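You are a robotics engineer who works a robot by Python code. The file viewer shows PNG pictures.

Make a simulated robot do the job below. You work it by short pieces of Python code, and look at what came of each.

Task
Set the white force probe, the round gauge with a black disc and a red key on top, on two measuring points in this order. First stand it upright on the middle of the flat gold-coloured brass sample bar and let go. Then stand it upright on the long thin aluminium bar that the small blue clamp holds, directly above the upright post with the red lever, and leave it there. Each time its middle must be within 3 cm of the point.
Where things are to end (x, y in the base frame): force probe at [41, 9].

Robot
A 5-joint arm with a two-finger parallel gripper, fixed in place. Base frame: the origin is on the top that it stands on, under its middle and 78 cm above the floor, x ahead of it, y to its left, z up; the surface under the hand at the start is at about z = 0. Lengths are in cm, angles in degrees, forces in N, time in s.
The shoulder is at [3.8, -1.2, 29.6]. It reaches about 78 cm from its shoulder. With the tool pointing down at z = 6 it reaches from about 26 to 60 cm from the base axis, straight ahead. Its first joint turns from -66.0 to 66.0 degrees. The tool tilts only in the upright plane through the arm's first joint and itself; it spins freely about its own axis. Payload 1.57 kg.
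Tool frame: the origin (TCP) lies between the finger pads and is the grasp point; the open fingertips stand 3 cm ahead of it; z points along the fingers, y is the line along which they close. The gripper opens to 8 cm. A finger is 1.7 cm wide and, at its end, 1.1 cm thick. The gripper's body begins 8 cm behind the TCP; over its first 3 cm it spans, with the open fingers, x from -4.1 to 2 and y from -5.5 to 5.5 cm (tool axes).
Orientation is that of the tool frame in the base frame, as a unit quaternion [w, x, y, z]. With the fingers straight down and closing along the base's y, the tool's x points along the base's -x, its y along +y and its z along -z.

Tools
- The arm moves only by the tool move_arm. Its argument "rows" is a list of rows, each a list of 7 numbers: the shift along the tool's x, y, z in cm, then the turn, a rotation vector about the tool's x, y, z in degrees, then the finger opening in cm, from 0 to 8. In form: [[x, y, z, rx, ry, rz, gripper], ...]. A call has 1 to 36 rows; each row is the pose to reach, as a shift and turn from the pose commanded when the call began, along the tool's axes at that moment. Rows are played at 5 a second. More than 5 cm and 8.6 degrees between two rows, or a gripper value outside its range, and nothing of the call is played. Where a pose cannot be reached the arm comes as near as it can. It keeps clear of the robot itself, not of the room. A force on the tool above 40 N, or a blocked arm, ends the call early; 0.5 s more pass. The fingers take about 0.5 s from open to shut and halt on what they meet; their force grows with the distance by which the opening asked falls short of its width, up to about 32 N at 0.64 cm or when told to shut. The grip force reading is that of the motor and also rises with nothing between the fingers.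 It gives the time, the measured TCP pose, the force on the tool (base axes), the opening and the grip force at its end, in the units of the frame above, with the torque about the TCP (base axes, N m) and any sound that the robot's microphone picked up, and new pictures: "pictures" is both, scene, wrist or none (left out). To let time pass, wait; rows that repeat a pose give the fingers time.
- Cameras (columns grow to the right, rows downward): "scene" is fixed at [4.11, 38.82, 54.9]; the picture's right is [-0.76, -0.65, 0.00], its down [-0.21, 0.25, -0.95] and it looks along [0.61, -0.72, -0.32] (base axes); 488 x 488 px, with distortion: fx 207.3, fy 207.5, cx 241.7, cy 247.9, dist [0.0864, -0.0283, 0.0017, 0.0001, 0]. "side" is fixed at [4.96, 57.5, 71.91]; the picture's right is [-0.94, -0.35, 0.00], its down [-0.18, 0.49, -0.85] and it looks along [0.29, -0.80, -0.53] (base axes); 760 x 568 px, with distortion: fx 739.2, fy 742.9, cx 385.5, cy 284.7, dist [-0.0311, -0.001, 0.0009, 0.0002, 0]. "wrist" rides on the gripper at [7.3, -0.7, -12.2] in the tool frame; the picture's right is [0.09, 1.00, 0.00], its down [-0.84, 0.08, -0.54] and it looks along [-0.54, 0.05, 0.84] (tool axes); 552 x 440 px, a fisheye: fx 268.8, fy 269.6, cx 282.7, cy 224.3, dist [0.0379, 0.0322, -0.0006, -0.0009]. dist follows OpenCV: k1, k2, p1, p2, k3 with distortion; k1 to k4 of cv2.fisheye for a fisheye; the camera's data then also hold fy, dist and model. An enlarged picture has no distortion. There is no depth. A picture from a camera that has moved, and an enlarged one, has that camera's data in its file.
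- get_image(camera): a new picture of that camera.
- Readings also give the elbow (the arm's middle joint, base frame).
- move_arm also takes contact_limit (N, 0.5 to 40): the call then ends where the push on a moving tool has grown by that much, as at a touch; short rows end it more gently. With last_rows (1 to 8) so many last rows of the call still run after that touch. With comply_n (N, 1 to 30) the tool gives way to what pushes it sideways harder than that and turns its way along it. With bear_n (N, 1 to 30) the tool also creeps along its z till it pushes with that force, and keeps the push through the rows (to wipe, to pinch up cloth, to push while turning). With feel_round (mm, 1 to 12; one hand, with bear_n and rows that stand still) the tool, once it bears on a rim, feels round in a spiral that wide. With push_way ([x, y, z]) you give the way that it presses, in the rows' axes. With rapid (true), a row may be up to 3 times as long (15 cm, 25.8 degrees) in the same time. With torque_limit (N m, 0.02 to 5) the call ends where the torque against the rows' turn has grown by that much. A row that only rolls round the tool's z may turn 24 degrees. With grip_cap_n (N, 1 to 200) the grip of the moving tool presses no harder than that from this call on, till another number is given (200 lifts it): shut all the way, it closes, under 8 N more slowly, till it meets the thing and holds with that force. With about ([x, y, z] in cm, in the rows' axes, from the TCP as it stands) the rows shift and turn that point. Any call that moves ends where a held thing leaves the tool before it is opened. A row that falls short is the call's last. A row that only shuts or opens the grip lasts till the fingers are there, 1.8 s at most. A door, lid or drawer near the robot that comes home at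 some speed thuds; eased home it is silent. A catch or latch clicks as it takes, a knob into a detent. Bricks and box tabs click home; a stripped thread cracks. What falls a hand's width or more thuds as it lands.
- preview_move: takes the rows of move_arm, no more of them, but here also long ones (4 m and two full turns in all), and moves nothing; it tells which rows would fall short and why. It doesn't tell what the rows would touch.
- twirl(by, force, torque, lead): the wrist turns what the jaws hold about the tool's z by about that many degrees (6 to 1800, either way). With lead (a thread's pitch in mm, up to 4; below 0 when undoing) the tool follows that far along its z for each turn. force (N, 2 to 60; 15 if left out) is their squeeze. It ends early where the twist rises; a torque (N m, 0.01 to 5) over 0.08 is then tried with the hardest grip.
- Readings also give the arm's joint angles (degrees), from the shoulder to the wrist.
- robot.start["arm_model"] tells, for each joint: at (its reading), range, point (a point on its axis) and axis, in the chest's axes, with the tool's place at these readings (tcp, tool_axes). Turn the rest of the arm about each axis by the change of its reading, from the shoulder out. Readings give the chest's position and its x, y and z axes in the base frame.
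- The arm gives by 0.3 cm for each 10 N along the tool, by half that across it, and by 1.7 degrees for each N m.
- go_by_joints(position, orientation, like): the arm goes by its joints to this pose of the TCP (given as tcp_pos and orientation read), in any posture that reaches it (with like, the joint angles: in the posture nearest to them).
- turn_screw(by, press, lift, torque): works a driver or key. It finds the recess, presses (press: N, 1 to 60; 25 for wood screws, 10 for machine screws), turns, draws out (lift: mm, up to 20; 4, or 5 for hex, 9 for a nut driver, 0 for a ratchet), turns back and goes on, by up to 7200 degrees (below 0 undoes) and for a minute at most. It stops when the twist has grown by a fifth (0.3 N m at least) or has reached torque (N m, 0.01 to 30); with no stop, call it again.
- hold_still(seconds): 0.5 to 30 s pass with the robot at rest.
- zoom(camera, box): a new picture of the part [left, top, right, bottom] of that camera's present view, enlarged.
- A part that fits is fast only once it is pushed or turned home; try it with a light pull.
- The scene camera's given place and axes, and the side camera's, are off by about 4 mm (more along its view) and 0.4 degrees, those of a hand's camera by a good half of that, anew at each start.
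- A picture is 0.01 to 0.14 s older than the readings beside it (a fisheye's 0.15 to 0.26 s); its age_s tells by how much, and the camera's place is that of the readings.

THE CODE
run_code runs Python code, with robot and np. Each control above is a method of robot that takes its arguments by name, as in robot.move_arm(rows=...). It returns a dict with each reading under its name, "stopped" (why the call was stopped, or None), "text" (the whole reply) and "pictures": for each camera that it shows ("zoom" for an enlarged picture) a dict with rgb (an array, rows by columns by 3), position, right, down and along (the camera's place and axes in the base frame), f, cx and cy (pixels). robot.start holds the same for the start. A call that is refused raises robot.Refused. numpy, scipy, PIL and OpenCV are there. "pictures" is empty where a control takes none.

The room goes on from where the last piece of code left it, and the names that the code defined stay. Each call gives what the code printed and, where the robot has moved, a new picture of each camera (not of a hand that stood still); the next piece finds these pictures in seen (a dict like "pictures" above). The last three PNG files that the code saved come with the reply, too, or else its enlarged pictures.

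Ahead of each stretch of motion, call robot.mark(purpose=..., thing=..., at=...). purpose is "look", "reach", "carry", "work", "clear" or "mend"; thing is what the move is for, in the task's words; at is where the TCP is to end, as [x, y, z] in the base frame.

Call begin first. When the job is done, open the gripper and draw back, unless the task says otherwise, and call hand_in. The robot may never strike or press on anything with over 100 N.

Request:
begin()

```text
The code runs in /workdir/runs/start0.
t: 0.0
tcp_pos: [32.19, -10.49, 48.25]
orientation: [0.0, 0.0, 1.0, -0.001]
wrist_force: [0.7, -0.1, -0.2]
moment: [0.03, -0.02, 0.01]
grip_width: 8.0
finger_force: 0.0
joint angles: [18.1, 1.8, 0.0, 64.3, 0.0, 114.0, -18.2]
elbow: [6.84, -2.54, 55.38]
chest position: [0.11, 0.04, 29.62]
chest axes: [[1.0, 0.0004, 0.0], [-0.0004, 1.0, 0.0], [0.0, 0.0, 1.0]]
at 0 s; pictures: scene, wrist, side
```

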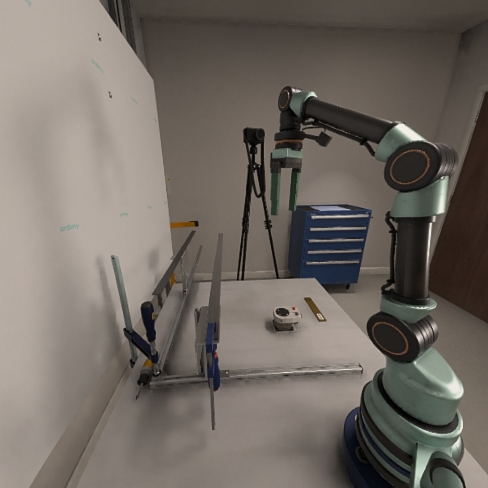

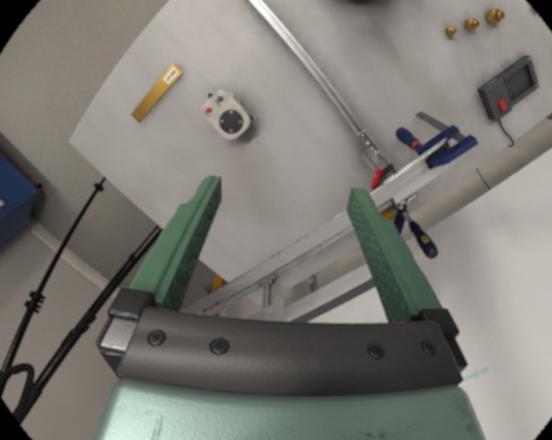

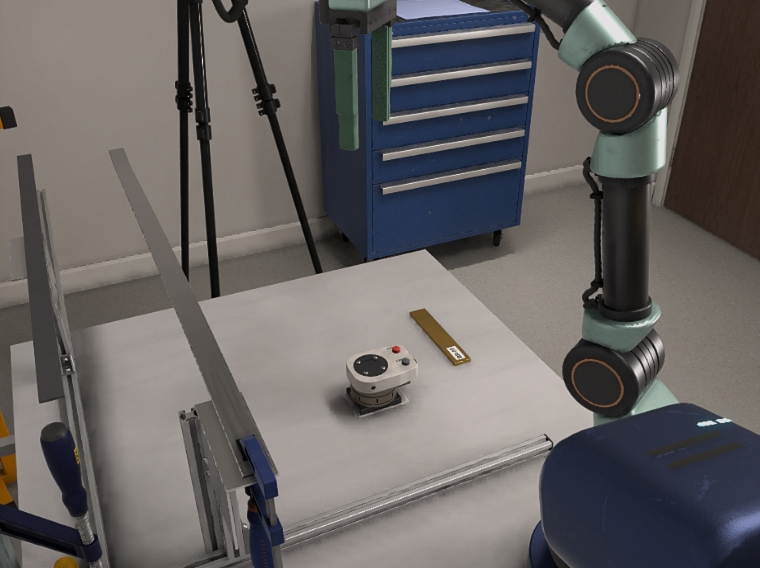

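```python
print(robot.start.keys())
print(robot.start['arm_model'])
for k,p in robot.start['pictures'].items():
    print(k,{a:b for a,b in p.items() if a!='rgb'})
z1=robot.zoom(camera='side',box=[320,300,480,430])
z2=robot.zoom(camera='scene',box=[255,280,335,345])
z3=robot.zoom(camera='wrist',box=[120,50,270,170])
for z in (z1,z2,z3): print({a:(b if a!='rgb' else b.shape) for a,b in z['pictures']['zoom'].items()})
```

```text
dict_keys(['stopped', 'text', 't', 'tcp_pos', 'orientation', 'wrist_force', 'moment', 'grip_width', 'finger_force', 'joint angles', 'elbow', 'chest position', 'chest axes', 'pictures', 'arm_model'])
{'at': [18.15, 1.79, 0.0, 64.26, -0.01, 113.96, -18.17], 'range': [[-64.0, 64.0], [-84.0, 118.0], [0.0, 0.0], [2.0, 147.0], [0.0, 0.0], [-107.0, 124.0], [-172.0, 172.0]], 'point': [[0.0, 0.0, -10.6], [3.8, -1.25, 0.0], [4.03, -1.32, 7.73], [6.83, -2.24, 25.67], [14.32, -4.69, 31.78], [32.18, -10.55, 40.13], [32.17, -10.55, 34.13]], 'axis': [[0.0, 0.0, -1.0], [0.3115, 0.9502, 0.0], [0.0, 0.0, 0.0], [0.3115, 0.9502, 0.0], [0.0, 0.0, 0.0], [0.3115, 0.9502, 0.0], [-0.0002, 0.0001, -1.0]], 'slides': [False, False, False, False, False, False, False], 'tcp': [32.17, -10.55, 18.63], 'tool_axes': [[-1.0, -0.0004, 0.0002], [-0.0004, 1.0, 0.0001], [-0.0002, 0.0001, -1.0]]}
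scene {'position': array([ 4.11, 38.82, 54.9 ]), 'right': array([-0.7606, -0.6492,  0.    ]), 'down': array([-0.2108,  0.247 , -0.9458]), 'along': array([ 0.6141, -0.7194, -0.3247]), 'f': 207.3, 'cx': 241.7, 'cy': 247.9, 'fy': 207.5, 'dist': array([ 0.0864, -0.0283,  0.0017,  0.0001,  0.    ]), 'model': 'radial', 'age_s': 0.045}
wrist {'position': array([ 24.99, -11.18,  60.34]), 'right': array([-0.0942,  0.9956,  0.0011]), 'down': array([0.8369, 0.0786, 0.5417]), 'along': array([ 0.5392,  0.0519, -0.8406]), 'f': 268.8, 'cx': 282.7, 'cy': 224.3, 'fy': 269.6, 'dist': array([ 0.0379,  0.0322, -0.0006, -0.0009]), 'model': 'fisheye', 'age_s': 0.222}
side {'position': array([ 4.96, 57.5 , 71.91]), 'right': array([-0.9385, -0.3453,  0.    ]), 'down': array([-0.1814,  0.4928, -0.851 ]), 'along': array([ 0.2939, -0.7986, -0.5252]), 'f': 739.2, 'cx': 385.5, 'cy': 284.7, 'fy': 742.9, 'dist': array([-0.0311, -0.001 ,  0.0009,  0.0002,  0.    ]), 'model': 'radial', 'age_s': 0.112}
{'position': array([ 4.96, 57.5 , 71.91]), 'right': array([-0.9385, -0.3453,  0.    ]), 'down': array([-0.1814,  0.4928, -0.851 ]), 'along': array([ 0.2939, -0.7986, -0.5252]), 'f': 3244.6, 'cx': 316.1, 'cy': -67.0, 'age_s': 0.112, 'rgb': (568, 760, 3)}
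{'position': array([ 4.11, 38.82, 54.9 ]), 'right': array([-0.7606, -0.6492,  0.    ]), 'down': array([-0.2108,  0.247 , -0.9458]), 'along': array([ 0.6141, -0.7194, -0.3247]), 'f': 1287.2, 'cx': -81.2, 'cy': -149.1, 'age_s': 0.045, 'rgb': (488, 488, 3)}
{'position': array([ 24.99, -11.18,  60.34]), 'right': array([-0.0942,  0.9956,  0.0011]), 'down': array([0.8369, 0.0786, 0.5417]), 'along': array([ 0.5392,  0.0519, -0.8406]), 'f': 757.9, 'cx': 587.9, 'cy': 667.2, 'age_s': 0.222, 'rgb': (552, 552, 3)}
at 0 s; pictures: 002_zoom.png, 003_zoom.png, 004_zoom.png
```

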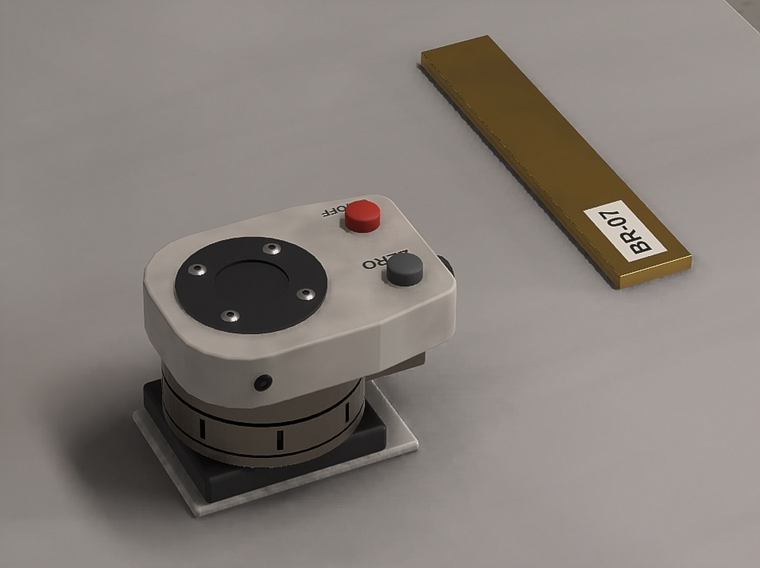

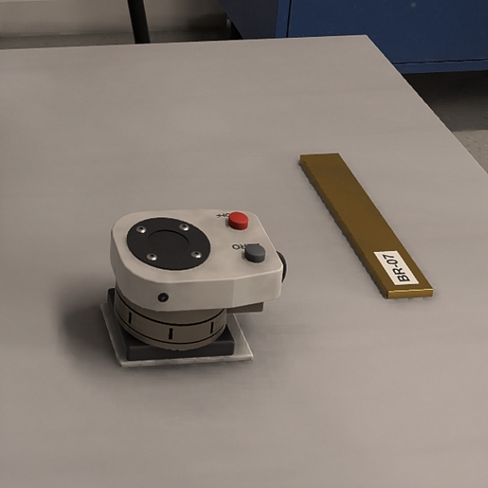

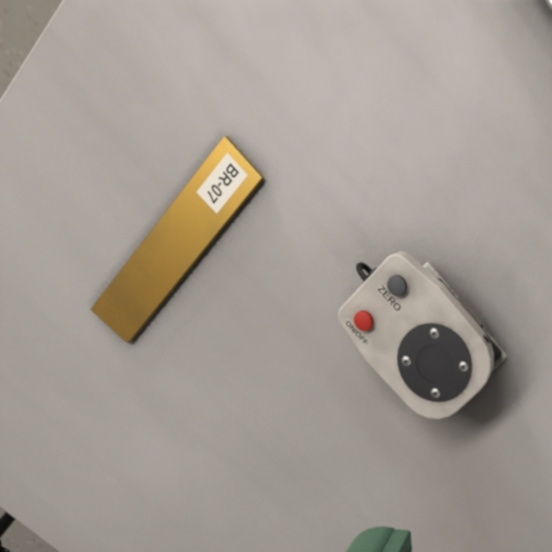

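```python
import cv2
from PIL import Image
Z1,Z2,Z3=[z['pictures']['zoom'] for z in (z1,z2,z3)]
P0=robot.start['pictures']
def ray(p,u,v):
    fx=p['f'];fy=p.get('fy',fx)
    if 'dist' in p and p.get('dist') is not None:
        K=np.array([[fx,0,p['cx']],[0,fy,p['cy']],[0,0,1.]])
        pt=np.array([[[u,v]]],float)
        if p['model']=='fisheye': x,y=cv2.fisheye.undistortPoints(pt,K,np.array(p['dist'],float))[0,0]
        else: x,y=cv2.undistortPoints(pt,K,np.array(p['dist'],float))[0,0]
    else: x=(u-p['cx'])/fx;y=(v-p['cy'])/fy
    d=x*np.array(p['right'])+y*np.array(p['down'])+np.array(p['along'])
    return np.array(p['position'],float),d/np.linalg.norm(d)
def tri(*obs):
    A=np.zeros((3,3));b=np.zeros(3);rs=[ray(*o) for o in obs]
    for o,d in rs:
        M=np.eye(3)-np.outer(d,d);A+=M;b+=M@o
    X=np.linalg.solve(A,b)
    return X.round(2),[round(float(np.linalg.norm(np.cross(X-o,d))),2) for o,d in rs]
def onz(p,u,v,z):
    o,d=ray(p,u,v);return (o+d*(z-o[2])/d[2]).round(2)
def proj(p,X):
    X=np.atleast_2d(np.array(X,float))-np.array(p['position'])
    c=np.stack([X@np.array(p['right']),X@np.array(p['down']),X@np.array(p['along'])],1)
    fx=p['f'];fy=p.get('fy',fx)
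    K=np.array([[fx,0,p['cx']],[0,fy,p['cy']],[0,0,1.]])
    if p.get('dist') is not None:
        if p['model']=='fisheye': return cv2.fisheye.projectPoints(c[None],np.zeros(3),np.zeros(3),K,np.array(p['dist'],float))[0][0]
        return cv2.projectPoints(c,np.zeros(3),np.zeros(3),K,np.array(p['dist'],float))[0][:,0]
    return np.stack([c[:,0]/c[:,2]*fx+p['cx'],c[:,1]/c[:,2]*fy+p['cy']],1)
print('red',tri((Z1,362,209),(Z2,238,217),(Z3,363,320)))
print('grey',tri((Z1,405,263),(Z2,255,250),(Z3,397,285)))
print('disc',tri((Z1,251,283),(Z2,168,243),(Z3,435,363)))
print('brass',tri((Z1,421,52),(Z2,300,155),(Z3,131,343)),tri((Z1,488,36),(Z2,338,154),(Z3,91,309)),tri((Z1,692,255),(Z2,433,290),(Z3,224,137)),tri((Z1,620,277),(Z2,388,292),(Z3,263,178)))
z4=robot.zoom(camera='side',box=[130,360,370,568])
z5=robot.zoom(camera='scene',box=[120,280,270,430])
z6=robot.zoom(camera='wrist',box=[330,100,490,260])
```

```text
red (array([ 33.47, -24.82,   7.75]), [0.35, 0.65, 0.42])
grey (array([ 31.23, -22.62,   7.66]), [0.33, 0.65, 0.45])
disc (array([ 35.73, -20.38,   7.28]), [0.34, 0.63, 0.43])
brass (array([ 37.48, -43.2 ,   1.63]), [0.41, 0.81, 0.56]) (array([ 35.53, -45.69,   1.29]), [0.42, 0.8, 0.55]) (array([ 24.4 , -34.77,   1.06]), [0.31, 0.76, 0.57]) (array([ 26.45, -32.52,   1.19]), [0.34, 0.74, 0.53])
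at 0 s; pictures: 005_zoom.png, 006_zoom.png, 007_zoom.png
```

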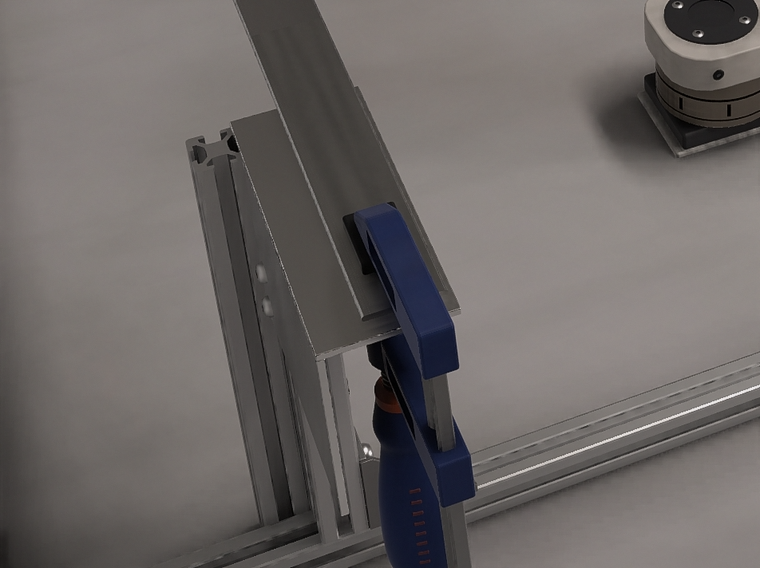

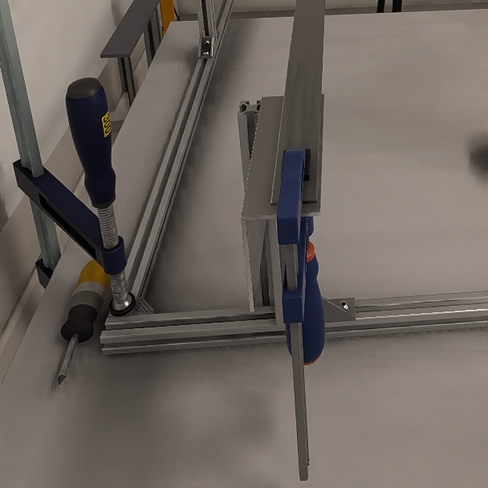

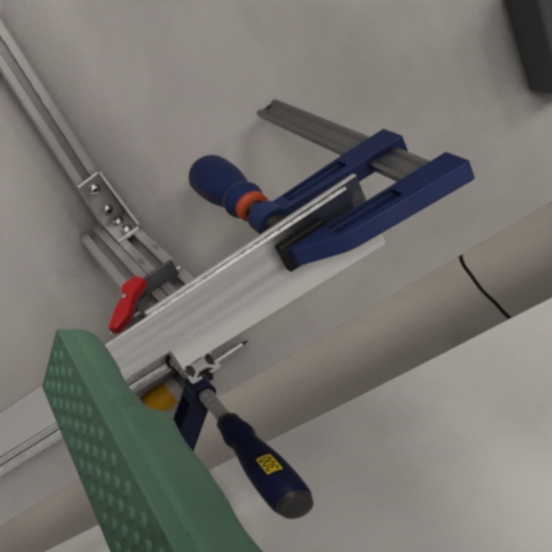

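```python
Z4,Z5,Z6=[z['pictures']['zoom'] for z in (z4,z5,z6)]
print('bracket corner far',tri((Z4,316,357),(Z5,243,216),(Z6,385,241)))
print('bracket corner near',tri((Z4,460,309),(Z5,321,212),(Z6,355,175)))
print('post top',tri((Z4,214,147),(Z5,250,105),(Z6,201,367)))
print('bracket other',tri((Z4,231,122),(Z5,261,97),(Z6,183,377)))
print('bar end', tri((Z4,364,318),(Z5,272,202)))
z7=robot.zoom(camera='side',box=[0,120,200,280])
z8=robot.zoom(camera='scene',box=[165,215,245,295])
z9=robot.zoom(camera='wrist',box=[170,180,400,330])
```

```text
bracket corner far (array([34.25, 18.81, 22.02]), [0.26, 0.38, 0.24])
bracket corner near (array([30.82, 15.34, 22.01]), [0.23, 0.4, 0.32])
post top (array([43.15, 11.16, 22.03]), [0.31, 0.35, 0.25])
bracket other (array([43.43,  9.94, 22.22]), [0.39, 0.43, 0.66])
bar end (array([34.16, 16.18, 21.2 ]), [0.22, 0.22])
at 0 s; pictures: 008_zoom.png, 009_zoom.png, 010_zoom.png
```

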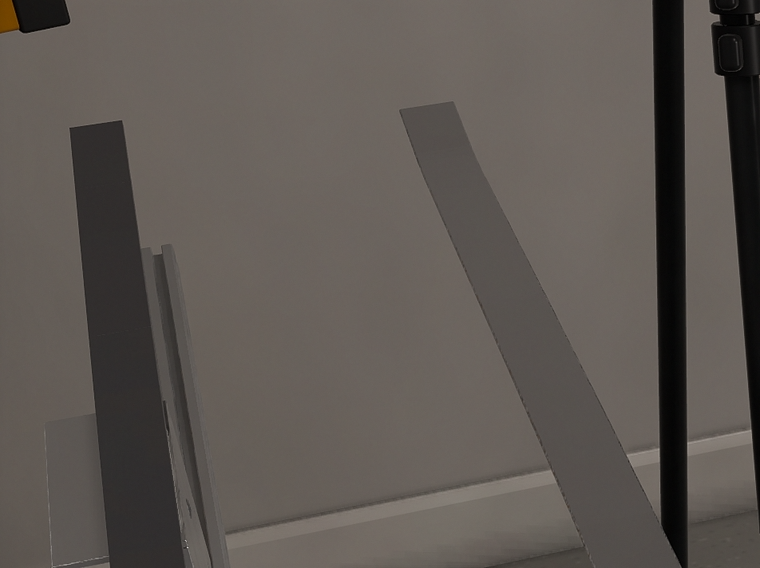

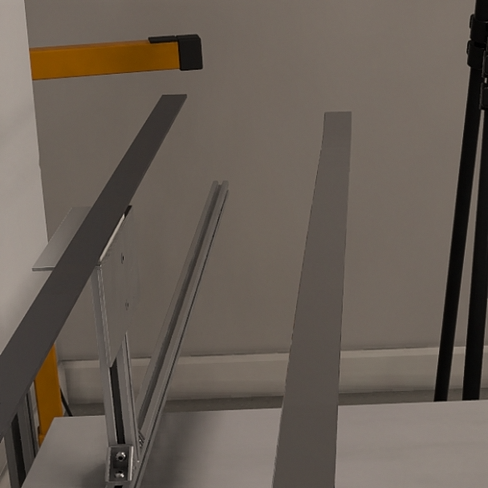

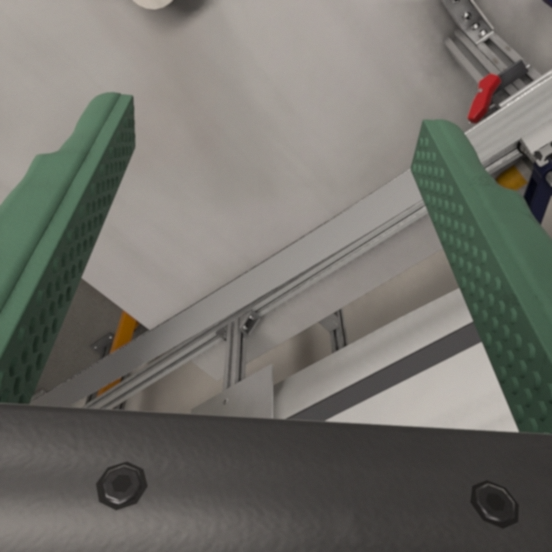

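```python
Z7,Z8,Z9=[z['pictures']['zoom'] for z in (z7,z8,z9)]
print('bar tip',tri((Z7,400,110),(Z8,324,113)),tri((Z7,453,102),(Z8,351,112)))
A1=robot.zoom(camera='side',box=[330,338,436,422])['pictures']['zoom']
A2=robot.zoom(camera='scene',box=[264,298,308,340])['pictures']['zoom']
A3=robot.zoom(camera='wrist',box=[194,82,260,146])['pictures']['zoom']
```

```text
bar tip (array([104.18, -53.66,  18.24]), [0.6, 0.6]) (array([102.15, -55.76,  18.25]), [0.65, 0.65])
at 0 s; pictures: 011_zoom.png, 012_zoom.png, 013_zoom.png
```

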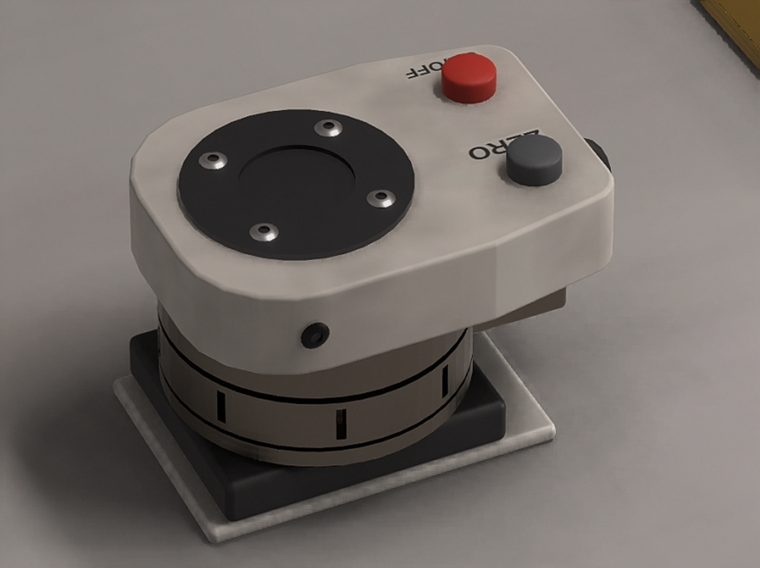

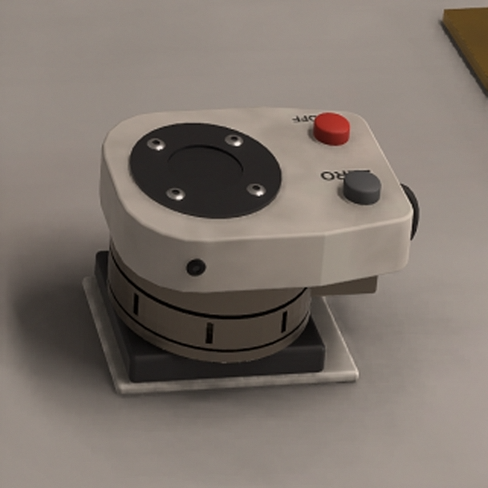

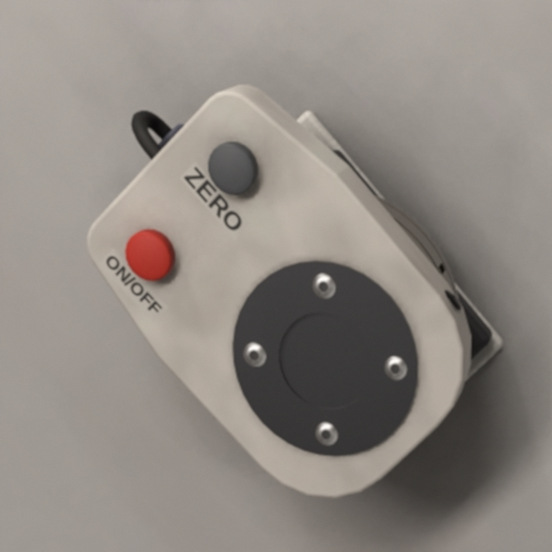

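```python
B1=robot.zoom(camera='side',box=[310,70,430,160])['pictures']['zoom']
B2=robot.zoom(camera='scene',box=[255,165,315,225])['pictures']['zoom']
B3=robot.zoom(camera='wrist',box=[180,150,390,240])['pictures']['zoom']
tcp=np.array(robot.start['tcp_pos'])
for nm,p in (('side',B1),('scene',B2),('wrist',B3)):
    print(nm,[ (dx,dy,proj(p,tcp+[dx,dy,-3])[0].round(0).tolist()) for dy in (-5.1,-4,4,5.1) for dx in (-.85,.85)])
```

```text
side [(-0.85, -5.1, [506.0, 298.0]), (0.85, -5.1, [414.0, 287.0]), (-0.85, -4, [484.0, 318.0]), (0.85, -4, [391.0, 307.0]), (-0.85, 4, [308.0, 480.0]), (0.85, 4, [208.0, 466.0]), (-0.85, 5.1, [281.0, 504.0]), (0.85, 5.1, [180.0, 490.0])]
scene [(-0.85, -5.1, [314.0, 383.0]), (0.85, -5.1, [270.0, 378.0]), (-0.85, -4, [299.0, 387.0]), (0.85, -4, [254.0, 382.0]), (-0.85, 4, [175.0, 420.0]), (0.85, 4, [128.0, 414.0]), (-0.85, 5.1, [155.0, 425.0]), (0.85, 5.1, [108.0, 419.0])]
wrist [(-0.85, -5.1, [61.0, 220.0]), (0.85, -5.1, [66.0, 283.0]), (-0.85, -4, [107.0, 224.0]), (0.85, -4, [110.0, 287.0]), (-0.85, 4, [433.0, 253.0]), (0.85, 4, [418.0, 312.0]), (-0.85, 5.1, [476.0, 256.0]), (0.85, 5.1, [459.0, 316.0])]
at 0 s; pictures: 014_zoom.png, 015_zoom.png, 016_zoom.png
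```

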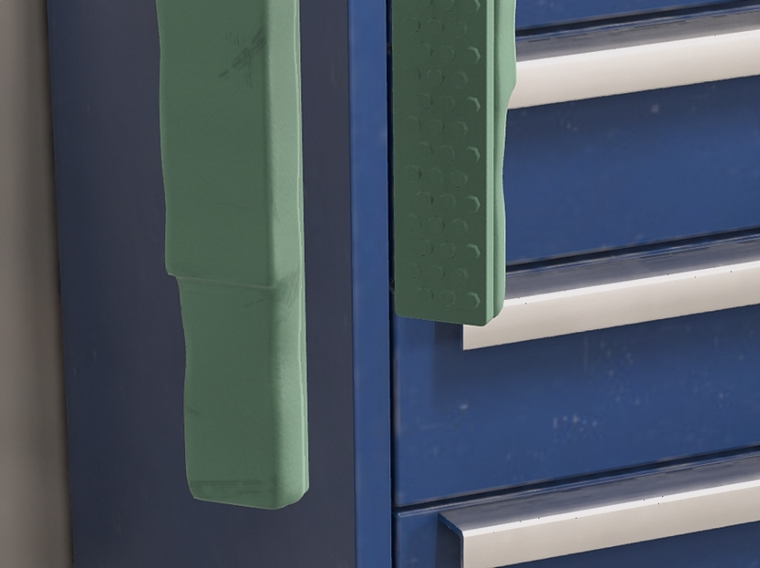

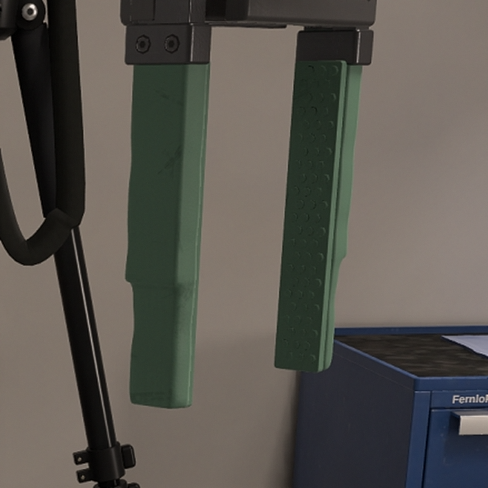

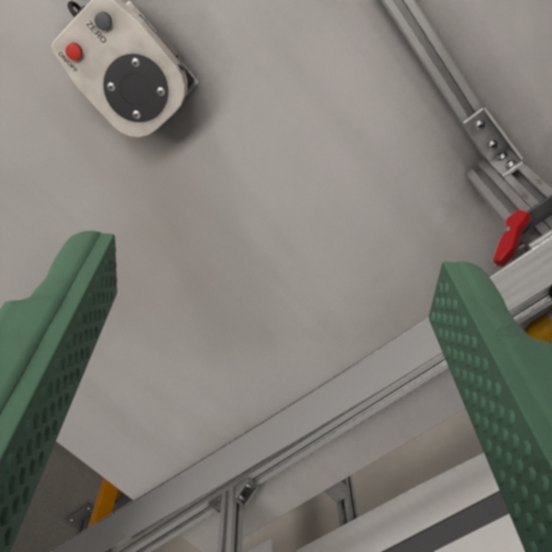

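```python
from scipy.optimize import least_squares
from scipy.spatial.transform import Rotation as R
def Rq(q): return R.from_quat([q[1],q[2],q[3],q[0]]).as_matrix()
R0=Rq(robot.start['orientation'])
for p in (Z1,Z4,Z7,A1,B1,P0['side']): p['cam']='side'
for p in (Z2,Z5,Z8,A2,B2,P0['scene']): p['cam']='scene'
for p in (Z3,Z6,Z9,A3,B3,P0['wrist']): p['cam']='wrist';p['Rt']=R0
CI={'side':0,'scene':1,'wrist':2}
def adj(p,c=None):
    c=(CAL if c is None else c)[CI[p['cam']]]
    Rt=p.get('Rt',np.eye(3));q=dict(p)
    dR=R.from_rotvec(Rt@np.radians(c[3:])).as_matrix()
    q['position']=np.array(p['position'])+Rt@c[:3]
    for k in('right','down','along'): q[k]=dR@np.array(p[k])
    return q
pts={
'red':[(A1,469,68),(A2,332,123),(A3,148,254)],
'grey':[(A1,534,150),(A2,362,181),(A3,231,166)],
's1':[(A1,212,157),(A2,155,142),(A3,326,434)],
's2':[(A1,328,125),(A2,234,138),(A3,254,354)],
's3':[(A1,381,195),(A2,256,187),(A3,324,286)],
's4':[(A1,264,229),(A2,176,191),(A3,396,368)],
'f1':[(A1,216,538),(A2,118,389),(A3,502,344)],
'f2':[(A1,555,429),(A2,358,375),(A3,308,111)],
'f3':[(A1,112,383),(A2,81,278)],
'sidescrew':[(A1,315,336),(A2,196,267),(A3,453,299)],
'b1':[(Z1,421,52),(Z2,300,155),(Z3,131,343)],
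'b2':[(Z1,488,36),(Z2,338,154),(Z3,91,309)],
'b3':[(Z1,692,255),(Z2,433,290),(Z3,224,137)],
'b4':[(Z1,620,277),(Z2,388,292),(Z3,263,178)],
'k1':[(Z4,316,357),(Z5,243,216),(Z6,385,241)],
'k2':[(Z4,460,309),(Z5,321,212),(Z6,355,175)],
'post':[(Z4,214,147),(Z5,250,105),(Z6,201,367)],
't1':[(Z7,400,110),(Z8,324,113)],
't2':[(Z7,453,102),(Z8,351,112)],
'u1':[(Z7,70,128),(Z8,162,95)],
'u2':[(Z7,122,121),(Z8,186,95)],
}
known=[(tcp+[-.85,-4,-3],[(B1,486,326),(B2,318,373),(B3,115,234)]),(tcp+[.85,-4,-3],[(B1,395,316),(B2,274,367),(B3,118,294)]),(tcp+[-.85,4,-3],[(B1,310,488),(B2,192,405),(B3,443,262)]),(tcp+[.85,4,-3],[(B3,429,318)])]
zpri={'f1':(0.2,.2),'f2':(0.2,.2),'f3':(.2,.2),'b1':(.45,.2),'b2':(.45,.2),'b3':(.45,.2),'b4':(.45,.2)}
def ba(usez=True):
    names=list(pts)
    X0=np.array([tri(*pts[n])[0] for n in names])
    def f(x):
        c=x[:18].reshape(3,6);X=x[18:].reshape(-1,3);r=[]
        r+=list((c/np.array([[.4]*3+[.35]*3,[.4]*3+[.35]*3,[.22]*3+[.2]*3])).ravel())
        cache={}
        def res(Xi,o,s=1):
            p,u,v=o
            if id(p) not in cache: cache[id(p)]=adj(p,c)
            return (proj(cache[id(p)],Xi)[0]-[u,v])/(1.5*s)
        for n,Xi in zip(names,X):
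            for o in pts[n]: r+=list(res(Xi,o))
            if usez and n in zpri: r.append((Xi[2]-zpri[n][0])/zpri[n][1])
        for Xi,os_ in known:
            for o in os_: r+=list(res(Xi,o,2.5))
        return np.array(r)
    s=least_squares(f,np.r_[np.zeros(18),X0.ravel()],loss='soft_l1',f_scale=2)
    return s.x[:18].reshape(3,6),dict(zip(names,s.x[18:].reshape(-1,3))),s
np.set_printoptions(suppress=True,precision=2,linewidth=150)
for u in (False,True):
    CAL,XP,s=ba(u);print(CAL,s.cost)
    for n in XP: print(n,XP[n])
```

```text
[[-0.08  0.05  0.11 -0.01 -0.08  0.05]
 [ 0.28 -0.05 -0.34  0.26 -0.08  0.32]
 [ 0.09 -0.2   0.11  0.09  0.1   0.08]] 9.230671284440369
red [ 33.77 -25.11   7.19]
grey [ 31.51 -22.87   7.18]
s1 [ 37.96 -20.61   6.92]
s2 [ 36.04 -22.5    6.92]
s3 [ 34.14 -20.6    6.94]
s4 [ 36.02 -18.7    6.94]
f1 [ 36.39 -16.44   0.27]
f2 [ 30.7  -22.12   0.34]
f3 [ 40.17 -19.9    0.65]
sidescrew [ 34.38 -17.35   5.6 ]
b1 [ 37.88 -43.62   1.  ]
b2 [ 35.9  -46.13   0.65]
b3 [ 24.65 -35.     0.62]
b4 [ 26.71 -32.76   0.71]
k1 [34.42 18.86 21.74]
k2 [30.97 15.35 21.75]
post [43.37 11.17 21.69]
t1 [104.21 -52.86  18.25]
t2 [102.35 -55.09  18.17]
u1 [110.79 -36.61  22.36]
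u2 [109.08 -38.35  22.31]
[[-0.12  0.08  0.24  0.07 -0.06  0.06]
 [ 0.27 -0.02 -0.27  0.34 -0.05  0.32]
 [ 0.1  -0.19  0.09  0.13  0.08  0.08]] 10.504898653005316
red [ 33.81 -25.19   7.03]
grey [ 31.54 -22.94   7.03]
s1 [ 38.   -20.67   6.77]
s2 [ 36.09 -22.58   6.77]
s3 [ 34.18 -20.67   6.79]
s4 [ 36.06 -18.76   6.8 ]
f1 [ 36.42 -16.49   0.1 ]
f2 [ 30.73 -22.2    0.17]
f3 [ 40.35 -20.21   0.25]
sidescrew [ 34.42 -17.4    5.46]
b1 [ 37.99 -43.94   0.63]
b2 [ 35.97 -46.33   0.41]
b3 [ 24.67 -35.12   0.42]
b4 [ 26.73 -32.89   0.49]
k1 [34.44 18.88 21.7 ]
k2 [30.99 15.36 21.7 ]
post [43.41 11.18 21.64]
t1 [104.54 -53.13  18.  ]
t2 [102.68 -55.38  17.92]
u1 [111.13 -36.82  22.15]
u2 [109.42 -38.57  22.11]
at 0 s; pictures: none, as the robot has not moved
```

```python
C=np.mean([XP[k] for k in('s1','s2','s3','s4')],0);print('centre',C)
ea=np.array([1,1,0])/2**.5; eb=np.array([-1,1,0])/2**.5
def loc(X): X=np.array(X);return np.array([(X-C)@ea,(X-C)@eb,X[2]])
for n in ('red','grey','f1','f2','f3','sidescrew'): print(n,loc(XP[n]))
print('outline wrist')
for uv in [(87,240),(97,212),(215,93),(240,94),(332,178),(440,305),(462,345),(462,385),(448,412),(375,480),(340,496),(300,490),(268,472),(158,356)]: print(uv,loc(onz(adj(A3),*uv,6.5)))
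print('outline side')
for uv in [(131,175),(150,132),(185,112),(350,65),(490,44),(612,180),(495,246),(312,298),(255,300),(200,280),(165,245)]: print(uv,loc(onz(adj(A1),*uv,6.5)))
print('head lower edge',loc(tri((adj(A1),497,306),(adj(A2),322,286))[0]),loc(tri((adj(A1),495,246),(adj(A2),323,246))[0]))
print('black block',loc(tri((adj(A1),231,483),(adj(A2),131,357))[0]),loc(tri((adj(A1),505,402),(adj(A2),324,347))[0]))
Bc=np.mean([XP[k] for k in('b1','b2','b3','b4')],0);d=XP['b1']+XP['b2']-XP['b3']-XP['b4']
print('brass',Bc,np.degrees(np.arctan2(d[1],d[0])),np.linalg.norm(d)/2)
for z in (.3,.5): print([onz(adj(Z3),*uv,z) for uv in [(131,343),(91,309),(224,137),(263,178)]])
for z in (21.7,22):
  print('bar z',z)
  for p,uvs in ((Z4,[(364,317),(277,110),(236,5),(357,88),(318,5),(450,290)]),(Z5,[(272,201),(284,97),(295,10),(322,95),(325,10),(316,200)])):
    for uv in uvs:
        X=onz(adj(p),*uv,z);print(uv,X,round(X@ea,2),round(X@eb,2))
for n in ('k1','k2','post','t1','t2'): print(n,XP[n]@ea,XP[n]@eb)
print('target',np.array([41,9,0])@ea,np.array([41,9,0])@eb)
D1=robot.zoom(camera='wrist',box=[350,140,425,215])['pictures']['zoom']
D2=robot.zoom(camera='scene',box=[180,300,250,390])['pictures']['zoom']
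D3=robot.zoom(camera='side',box=[165,385,300,500])['pictures']['zoom']
```

```text
centre [ 36.08 -20.67   6.78]
red [-4.81 -1.59  7.03]
grey [-4.82  1.61  7.03]
f1 [3.2  2.71 0.1 ]
f2 [-4.87  2.7   0.17]
f3 [ 3.34 -2.69  0.25]
sidescrew [1.13 3.49 5.46]
outline wrist
(87, 240) [-6.11 -2.72  6.5 ]
(97, 212) [-6.38 -1.99  6.5 ]
(215, 93) [-6.27  2.42  6.5 ]
(240, 94) [-5.85  2.89  6.5 ]
(332, 178) [-3.02  3.3   6.5 ]
(440, 305) [0.97 3.32 6.5 ]
(462, 345) [2.08 3.08 6.5 ]
(462, 385) [2.82 2.36 6.5 ]
(448, 412) [3.09 1.58 6.5 ]
(375, 480) [ 3.11 -1.27  6.5 ]
(340, 496) [ 2.79 -2.35  6.5 ]
(300, 490) [ 1.95 -3.1   6.5 ]
(268, 472) [ 1.04 -3.43  6.5 ]
(158, 356) [-2.99 -3.47  6.5 ]
outline side
(131, 175) [ 3.04 -1.83  6.5 ]
(150, 132) [ 2.1  -3.05  6.5 ]
(185, 112) [ 1.15 -3.39  6.5 ]
(350, 65) [-2.78 -3.44  6.5 ]
(490, 44) [-5.89 -2.85  6.5 ]
(612, 180) [-6.15  2.61  6.5 ]
(495, 246) [-2.92  3.57  6.5 ]
(312, 298) [1.21 3.52 6.5 ]
(255, 300) [2.3 3.1 6.5]
(200, 280) [3.08 2.02 6.5 ]
(165, 245) [3.28 0.66 6.5 ]
head lower edge [-3.52  2.4   3.69] [-3.47  2.36  5.28]
black block [2.99 3.2  1.87] [-3.61  2.76  1.41]
brass [ 31.34 -39.57   0.49] -44.61141401760527 15.845995695400019
[array([ 38.07, -44.06,   0.3 ]), array([ 35.99, -46.41,   0.3 ]), array([ 24.72, -35.16,   0.3 ]), array([ 26.76, -32.95,   0.3 ])]
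[array([ 38.02, -43.96,   0.5 ]), array([ 35.95, -46.29,   0.5 ]), array([ 24.72, -35.08,   0.5 ]), array([ 26.75, -32.88,   0.5 ])]
bar z 21.7
(364, 317) [33.86 16.79 21.7 ] 35.81 -12.07
(277, 110) [42.27  8.61 21.7 ] 35.98 -23.8
(236, 5) [47.33  3.53 21.7 ] 35.96 -30.97
(357, 88) [40.05  6.43 21.7 ] 32.87 -23.77
(318, 5) [44.18  2.37 21.7 ] 32.92 -29.56
(450, 290) [31.72 14.69 21.7 ] 32.82 -12.04
(272, 201) [34.06 16.81 21.7 ] 35.97 -12.2
(284, 97) [42.24  8.78 21.7 ] 36.08 -23.66
(295, 10) [52.79 -1.72 21.7 ] 36.11 -38.54
(322, 95) [40.1  6.6 21.7] 33.02 -23.69
(325, 10) [50.47 -3.68 21.7 ] 33.09 -38.29
(316, 200) [31.95 14.89 21.7 ] 33.12 -12.06
bar z 22
(364, 317) [33.69 17.03 22.  ] 35.86 -11.78
(277, 110) [42.04  8.91 22.  ] 36.03 -23.43
(236, 5) [47.07  3.85 22.  ] 36.01 -30.56
(357, 88) [39.84  6.73 22.  ] 32.93 -23.41
(318, 5) [43.94  2.7  22.  ] 32.98 -29.16
(450, 290) [31.56 14.94 22.  ] 32.88 -11.75
(272, 201) [33.79 17.01 22.  ] 35.92 -11.87
(284, 97) [41.89  9.05 22.  ] 36.02 -23.22
(295, 10) [52.35 -1.35 22.  ] 36.06 -37.97
(322, 95) [39.77  6.89 22.  ] 32.99 -23.25
(325, 10) [50.05 -3.3  22.  ] 33.06 -37.72
(316, 200) [31.69 15.1  22.  ] 33.09 -11.73
k1 37.7010440301752 -11.004888297055082
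k2 32.777226250844876 -11.05010530211778
post 38.5995166875264 -22.78747254501351
t1 36.35063814208654 -111.49309378530909
t2 33.446254829636004 -111.75844128966797
target 35.35533905932737 -22.62741699796952
at 0 s; pictures: 017_zoom.png, 018_zoom.png, 019_zoom.png
```

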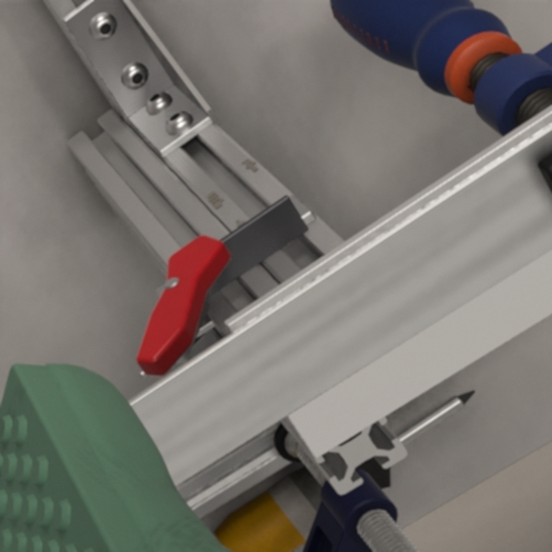

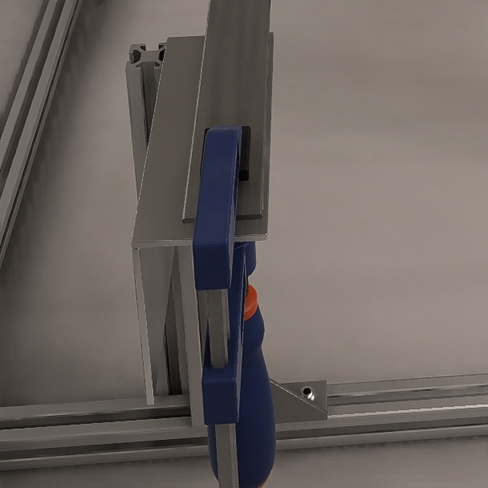

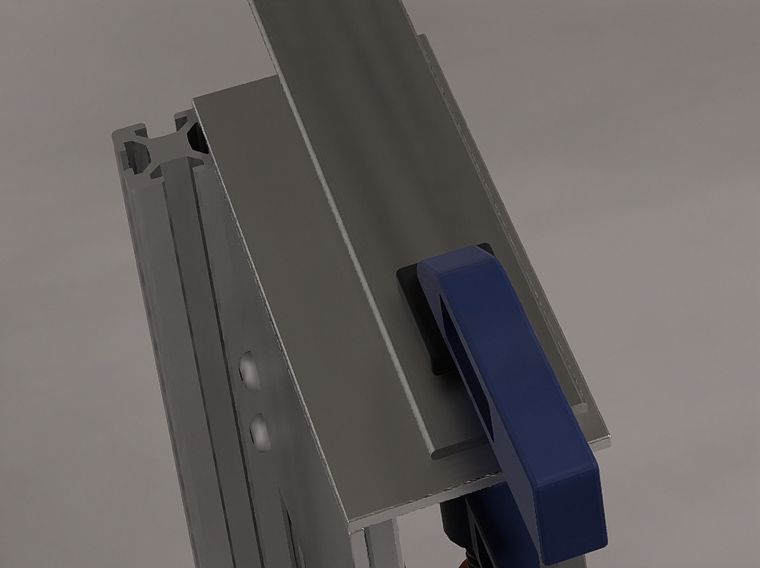

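```python
D1['cam']='wrist';D1['Rt']=R0;D2['cam']='scene';D3['cam']='side'
def ab(X): X=np.array(X);return np.array([X@ea,X@eb,X[2]])
for z in (22.0,22.5): print('pad',z,[ab(onz(adj(D3),*uv,z)) for uv in[(397,268),(490,243)]],[ab(onz(adj(Z6),*uv,z)) for uv in[(277,245),(293,270)]])
for z in (23,23.5,24,24.5): print('jaw',z,[ab(onz(adj(D3),*uv,z)) for uv in[(420,260),(476,246)]],[ab(onz(adj(Z6),*uv,z)) for uv in[(290,250),(300,265)]],ab(onz(adj(D2),222,127,z)))
print('jaw back',ab(tri((adj(D3),536,489),(adj(D2),193,243),(adj(Z6),473,178))[0]))
print('lever',ab(onz(adj(D1),195,270,14)),ab(onz(adj(D1),195,270,10)))
def Ryaw(y): return R.from_euler('z',y,degrees=True).as_matrix()@np.diag([-1.,1,-1])
cmd={'p':np.array(robot.start['tcp_pos'],float),'R':R0.copy(),'g':8.0}
def torows(poses):
    return [list(map(float,np.r_[cmd['R'].T@(np.array(p)-cmd['p']),R.from_matrix(cmd['R'].T@Rm).as_rotvec(degrees=True),g])) for p,Rm,g in poses]
G=C-0.95*ea;G[2]=6.0
BR=np.array([31.35,-39.56,6.5]); AL=34.5*ea-22.8*eb+[0,0,28.0]
print(G,BR,AL)
RG=Ryaw(45)
r=robot.preview_move(rows=torows([(G+[0,0,8],RG,8),(G,RG,8),(G+[0,0,5],RG,8),(BR+[0,0,4],RG,8),(BR,RG,8),(BR+[0,0,12],RG,8),([40,-15,32],RG,8),(AL+[0,0,5],RG,8),(AL,RG,8),(AL+[0,0,12],RG,8)]))
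print(r['text'])
```

```text
pad 22.0 [array([ 35.25, -16.81,  22.  ]), array([ 33.4 , -16.72,  22.  ])] [array([ 33.69, -15.95,  22.  ]), array([ 35.74, -15.83,  22.  ])]
pad 22.5 [array([ 35.33, -16.27,  22.5 ]), array([ 33.5 , -16.19,  22.5 ])] [array([ 33.37, -16.09,  22.5 ]), array([ 35.4 , -15.95,  22.5 ])]
jaw 23 [array([ 34.97, -15.76,  23.  ]), array([ 33.88, -15.68,  23.  ])] [array([ 33.81, -15.76,  23.  ]), array([ 35.02, -15.66,  23.  ])] [ 34.7  -15.55  23.  ]
jaw 23.5 [array([ 35.06, -15.22,  23.5 ]), array([ 33.98, -15.15,  23.5 ])] [array([ 33.47, -15.9 ,  23.5 ]), array([ 34.68, -15.8 ,  23.5 ])] [ 34.63 -14.92  23.5 ]
jaw 24 [array([ 35.16, -14.68,  24.  ]), array([ 34.09, -14.6 ,  24.  ])] [array([ 33.15, -16.02,  24.  ]), array([ 34.34, -15.92,  24.  ])] [ 34.57 -14.29  24.  ]
jaw 24.5 [array([ 35.24, -14.14,  24.5 ]), array([ 34.19, -14.06,  24.5 ])] [array([ 32.82, -16.16,  24.5 ]), array([ 33.99, -16.06,  24.5 ])] [ 34.51 -13.66  24.5 ]
jaw back [35.01 -7.6  24.67]
lever [ 35.3  -23.28  14.  ] [ 37.52 -23.07  10.  ]
[ 35.41 -21.34   6.  ] [ 31.35 -39.56   6.5 ] [40.52  8.27 28.  ]
every row is in reach
at 0 s; pictures: scene, wrist, side
```

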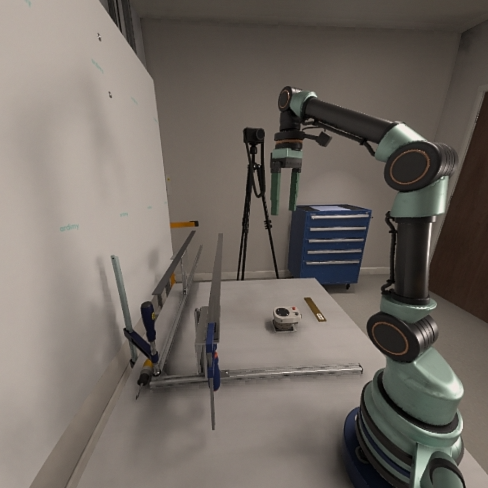

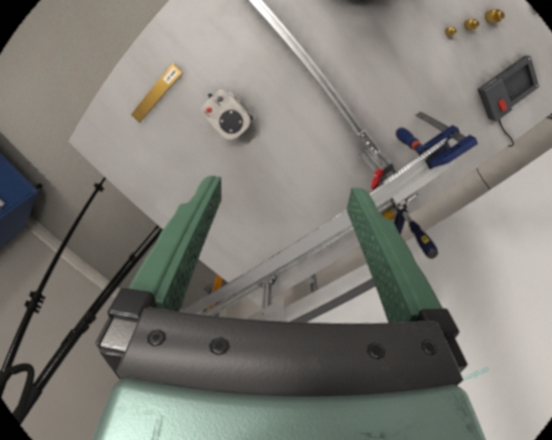

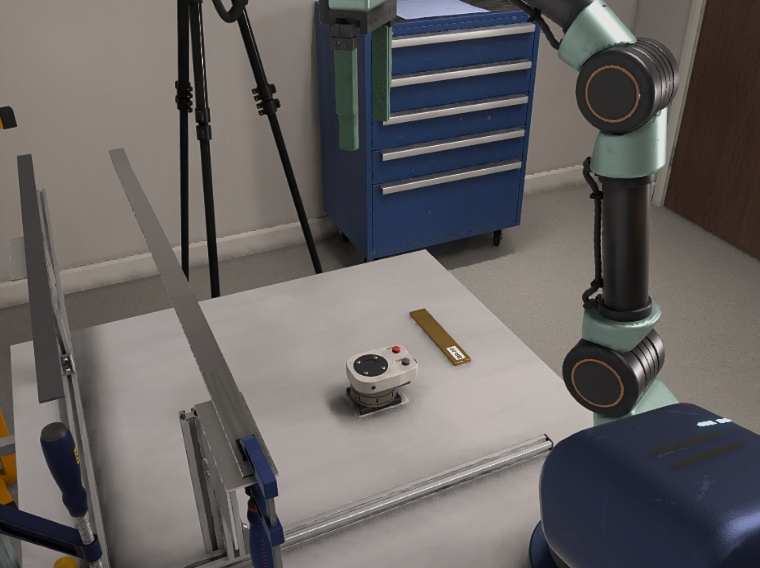

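```python
from scipy.spatial.transform import Slerp
from scipy.special import comb
def bez(ctrl,n=400):
    ctrl=np.array(ctrl,float);k=len(ctrl)-1;t=np.linspace(0,1,n)[:,None]
    return sum(comb(k,i)*t**i*(1-t)**(k-i)*ctrl[i] for i in range(k+1))
def path(ctrl,n,Rend=None,g=None):
    P=bez([cmd['p']]+list(ctrl));s=np.r_[0,np.cumsum(np.linalg.norm(np.diff(P,axis=0),axis=1))]
    Rend=cmd['R'] if Rend is None else Rend;g=cmd['g'] if g is None else g
    sl=Slerp([0,1],R.from_matrix([cmd['R'],Rend]));out=[]
    for i in range(1,n+1):
        u=(1-np.cos(np.pi*i/n))/2
        out.append((np.array([np.interp(u*s[-1],s,P[:,j]) for j in range(3)]),sl(min(u,1)).as_matrix(),g))
    return out
def play(poses,**kw):
    r=robot.move_arm(rows=torows(poses),**kw)
    if r['stopped'] is None: cmd['p'],cmd['R'],cmd['g']=np.array(poses[-1][0],float),poses[-1][1],poses[-1][2]
    else: cmd['p']=np.array(r['tcp_pos'],float)
    print(r['text']);return r
robot.mark(purpose='reach',thing='white force probe',at=G.tolist())
r1=play(path([G+[0,0,24],G+[0,0,7]],15,RG))
def wz(box,r):
    p=robot.zoom(camera='wrist',box=box)['pictures']['zoom'];p['cam']='wrist';p['Rt']=Rq(r['orientation']);return p
def fz(cam,box):
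    p=robot.zoom(camera=cam,box=box)['pictures']['zoom'];p['cam']=cam;return p
W1=wz([190,40,390,220],r1)
```

```text
t: 3.4
tcp_pos: [35.34, -21.42, 13.0]
orientation: [-0.001, -0.383, 0.924, 0.001]
wrist_force: [-0.2, 0.6, 0.3]
moment: [0.01, -0.02, 0.04]
grip_width: 8.0
finger_force: 0.1
joint angles: [31.1, 24.4, 0.0, 105.9, 0.0, 49.9, -76.2]
elbow: [14.46, -8.56, 51.87]
joints allow a turn about the tool's z of: [240.0, -90.0]
chest position: [0.11, 0.04, 29.62]
chest axes: [[1.0, 0.0, 0.0], [0.0, 1.0, 0.0], [0.0, 0.0, 1.0]]
at 3 s; pictures: scene, wrist, side, 023_zoom.png
```

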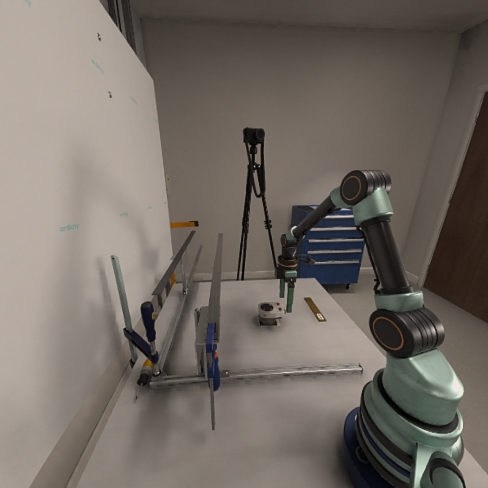

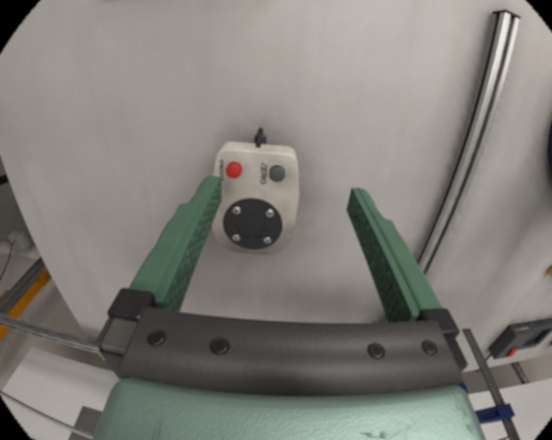

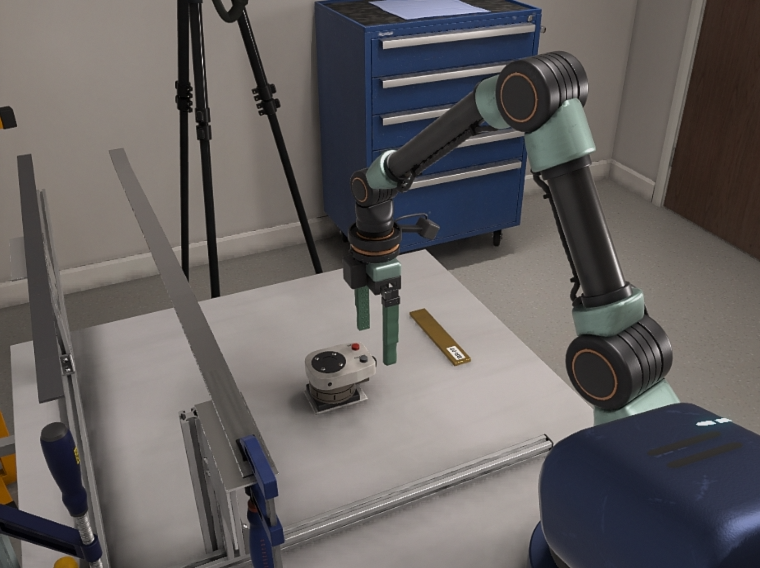

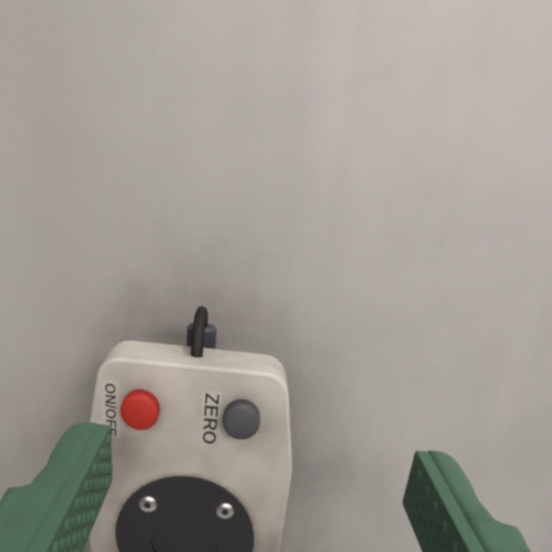

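```python
E1=fz('side',[288,334,394,418]);E2=fz('scene',[249,293,293,335]);E3=wz([185,120,325,260],r1)
```

```text
at 3 s; pictures: 025_zoom.png, 026_zoom.png, 027_zoom.png
```

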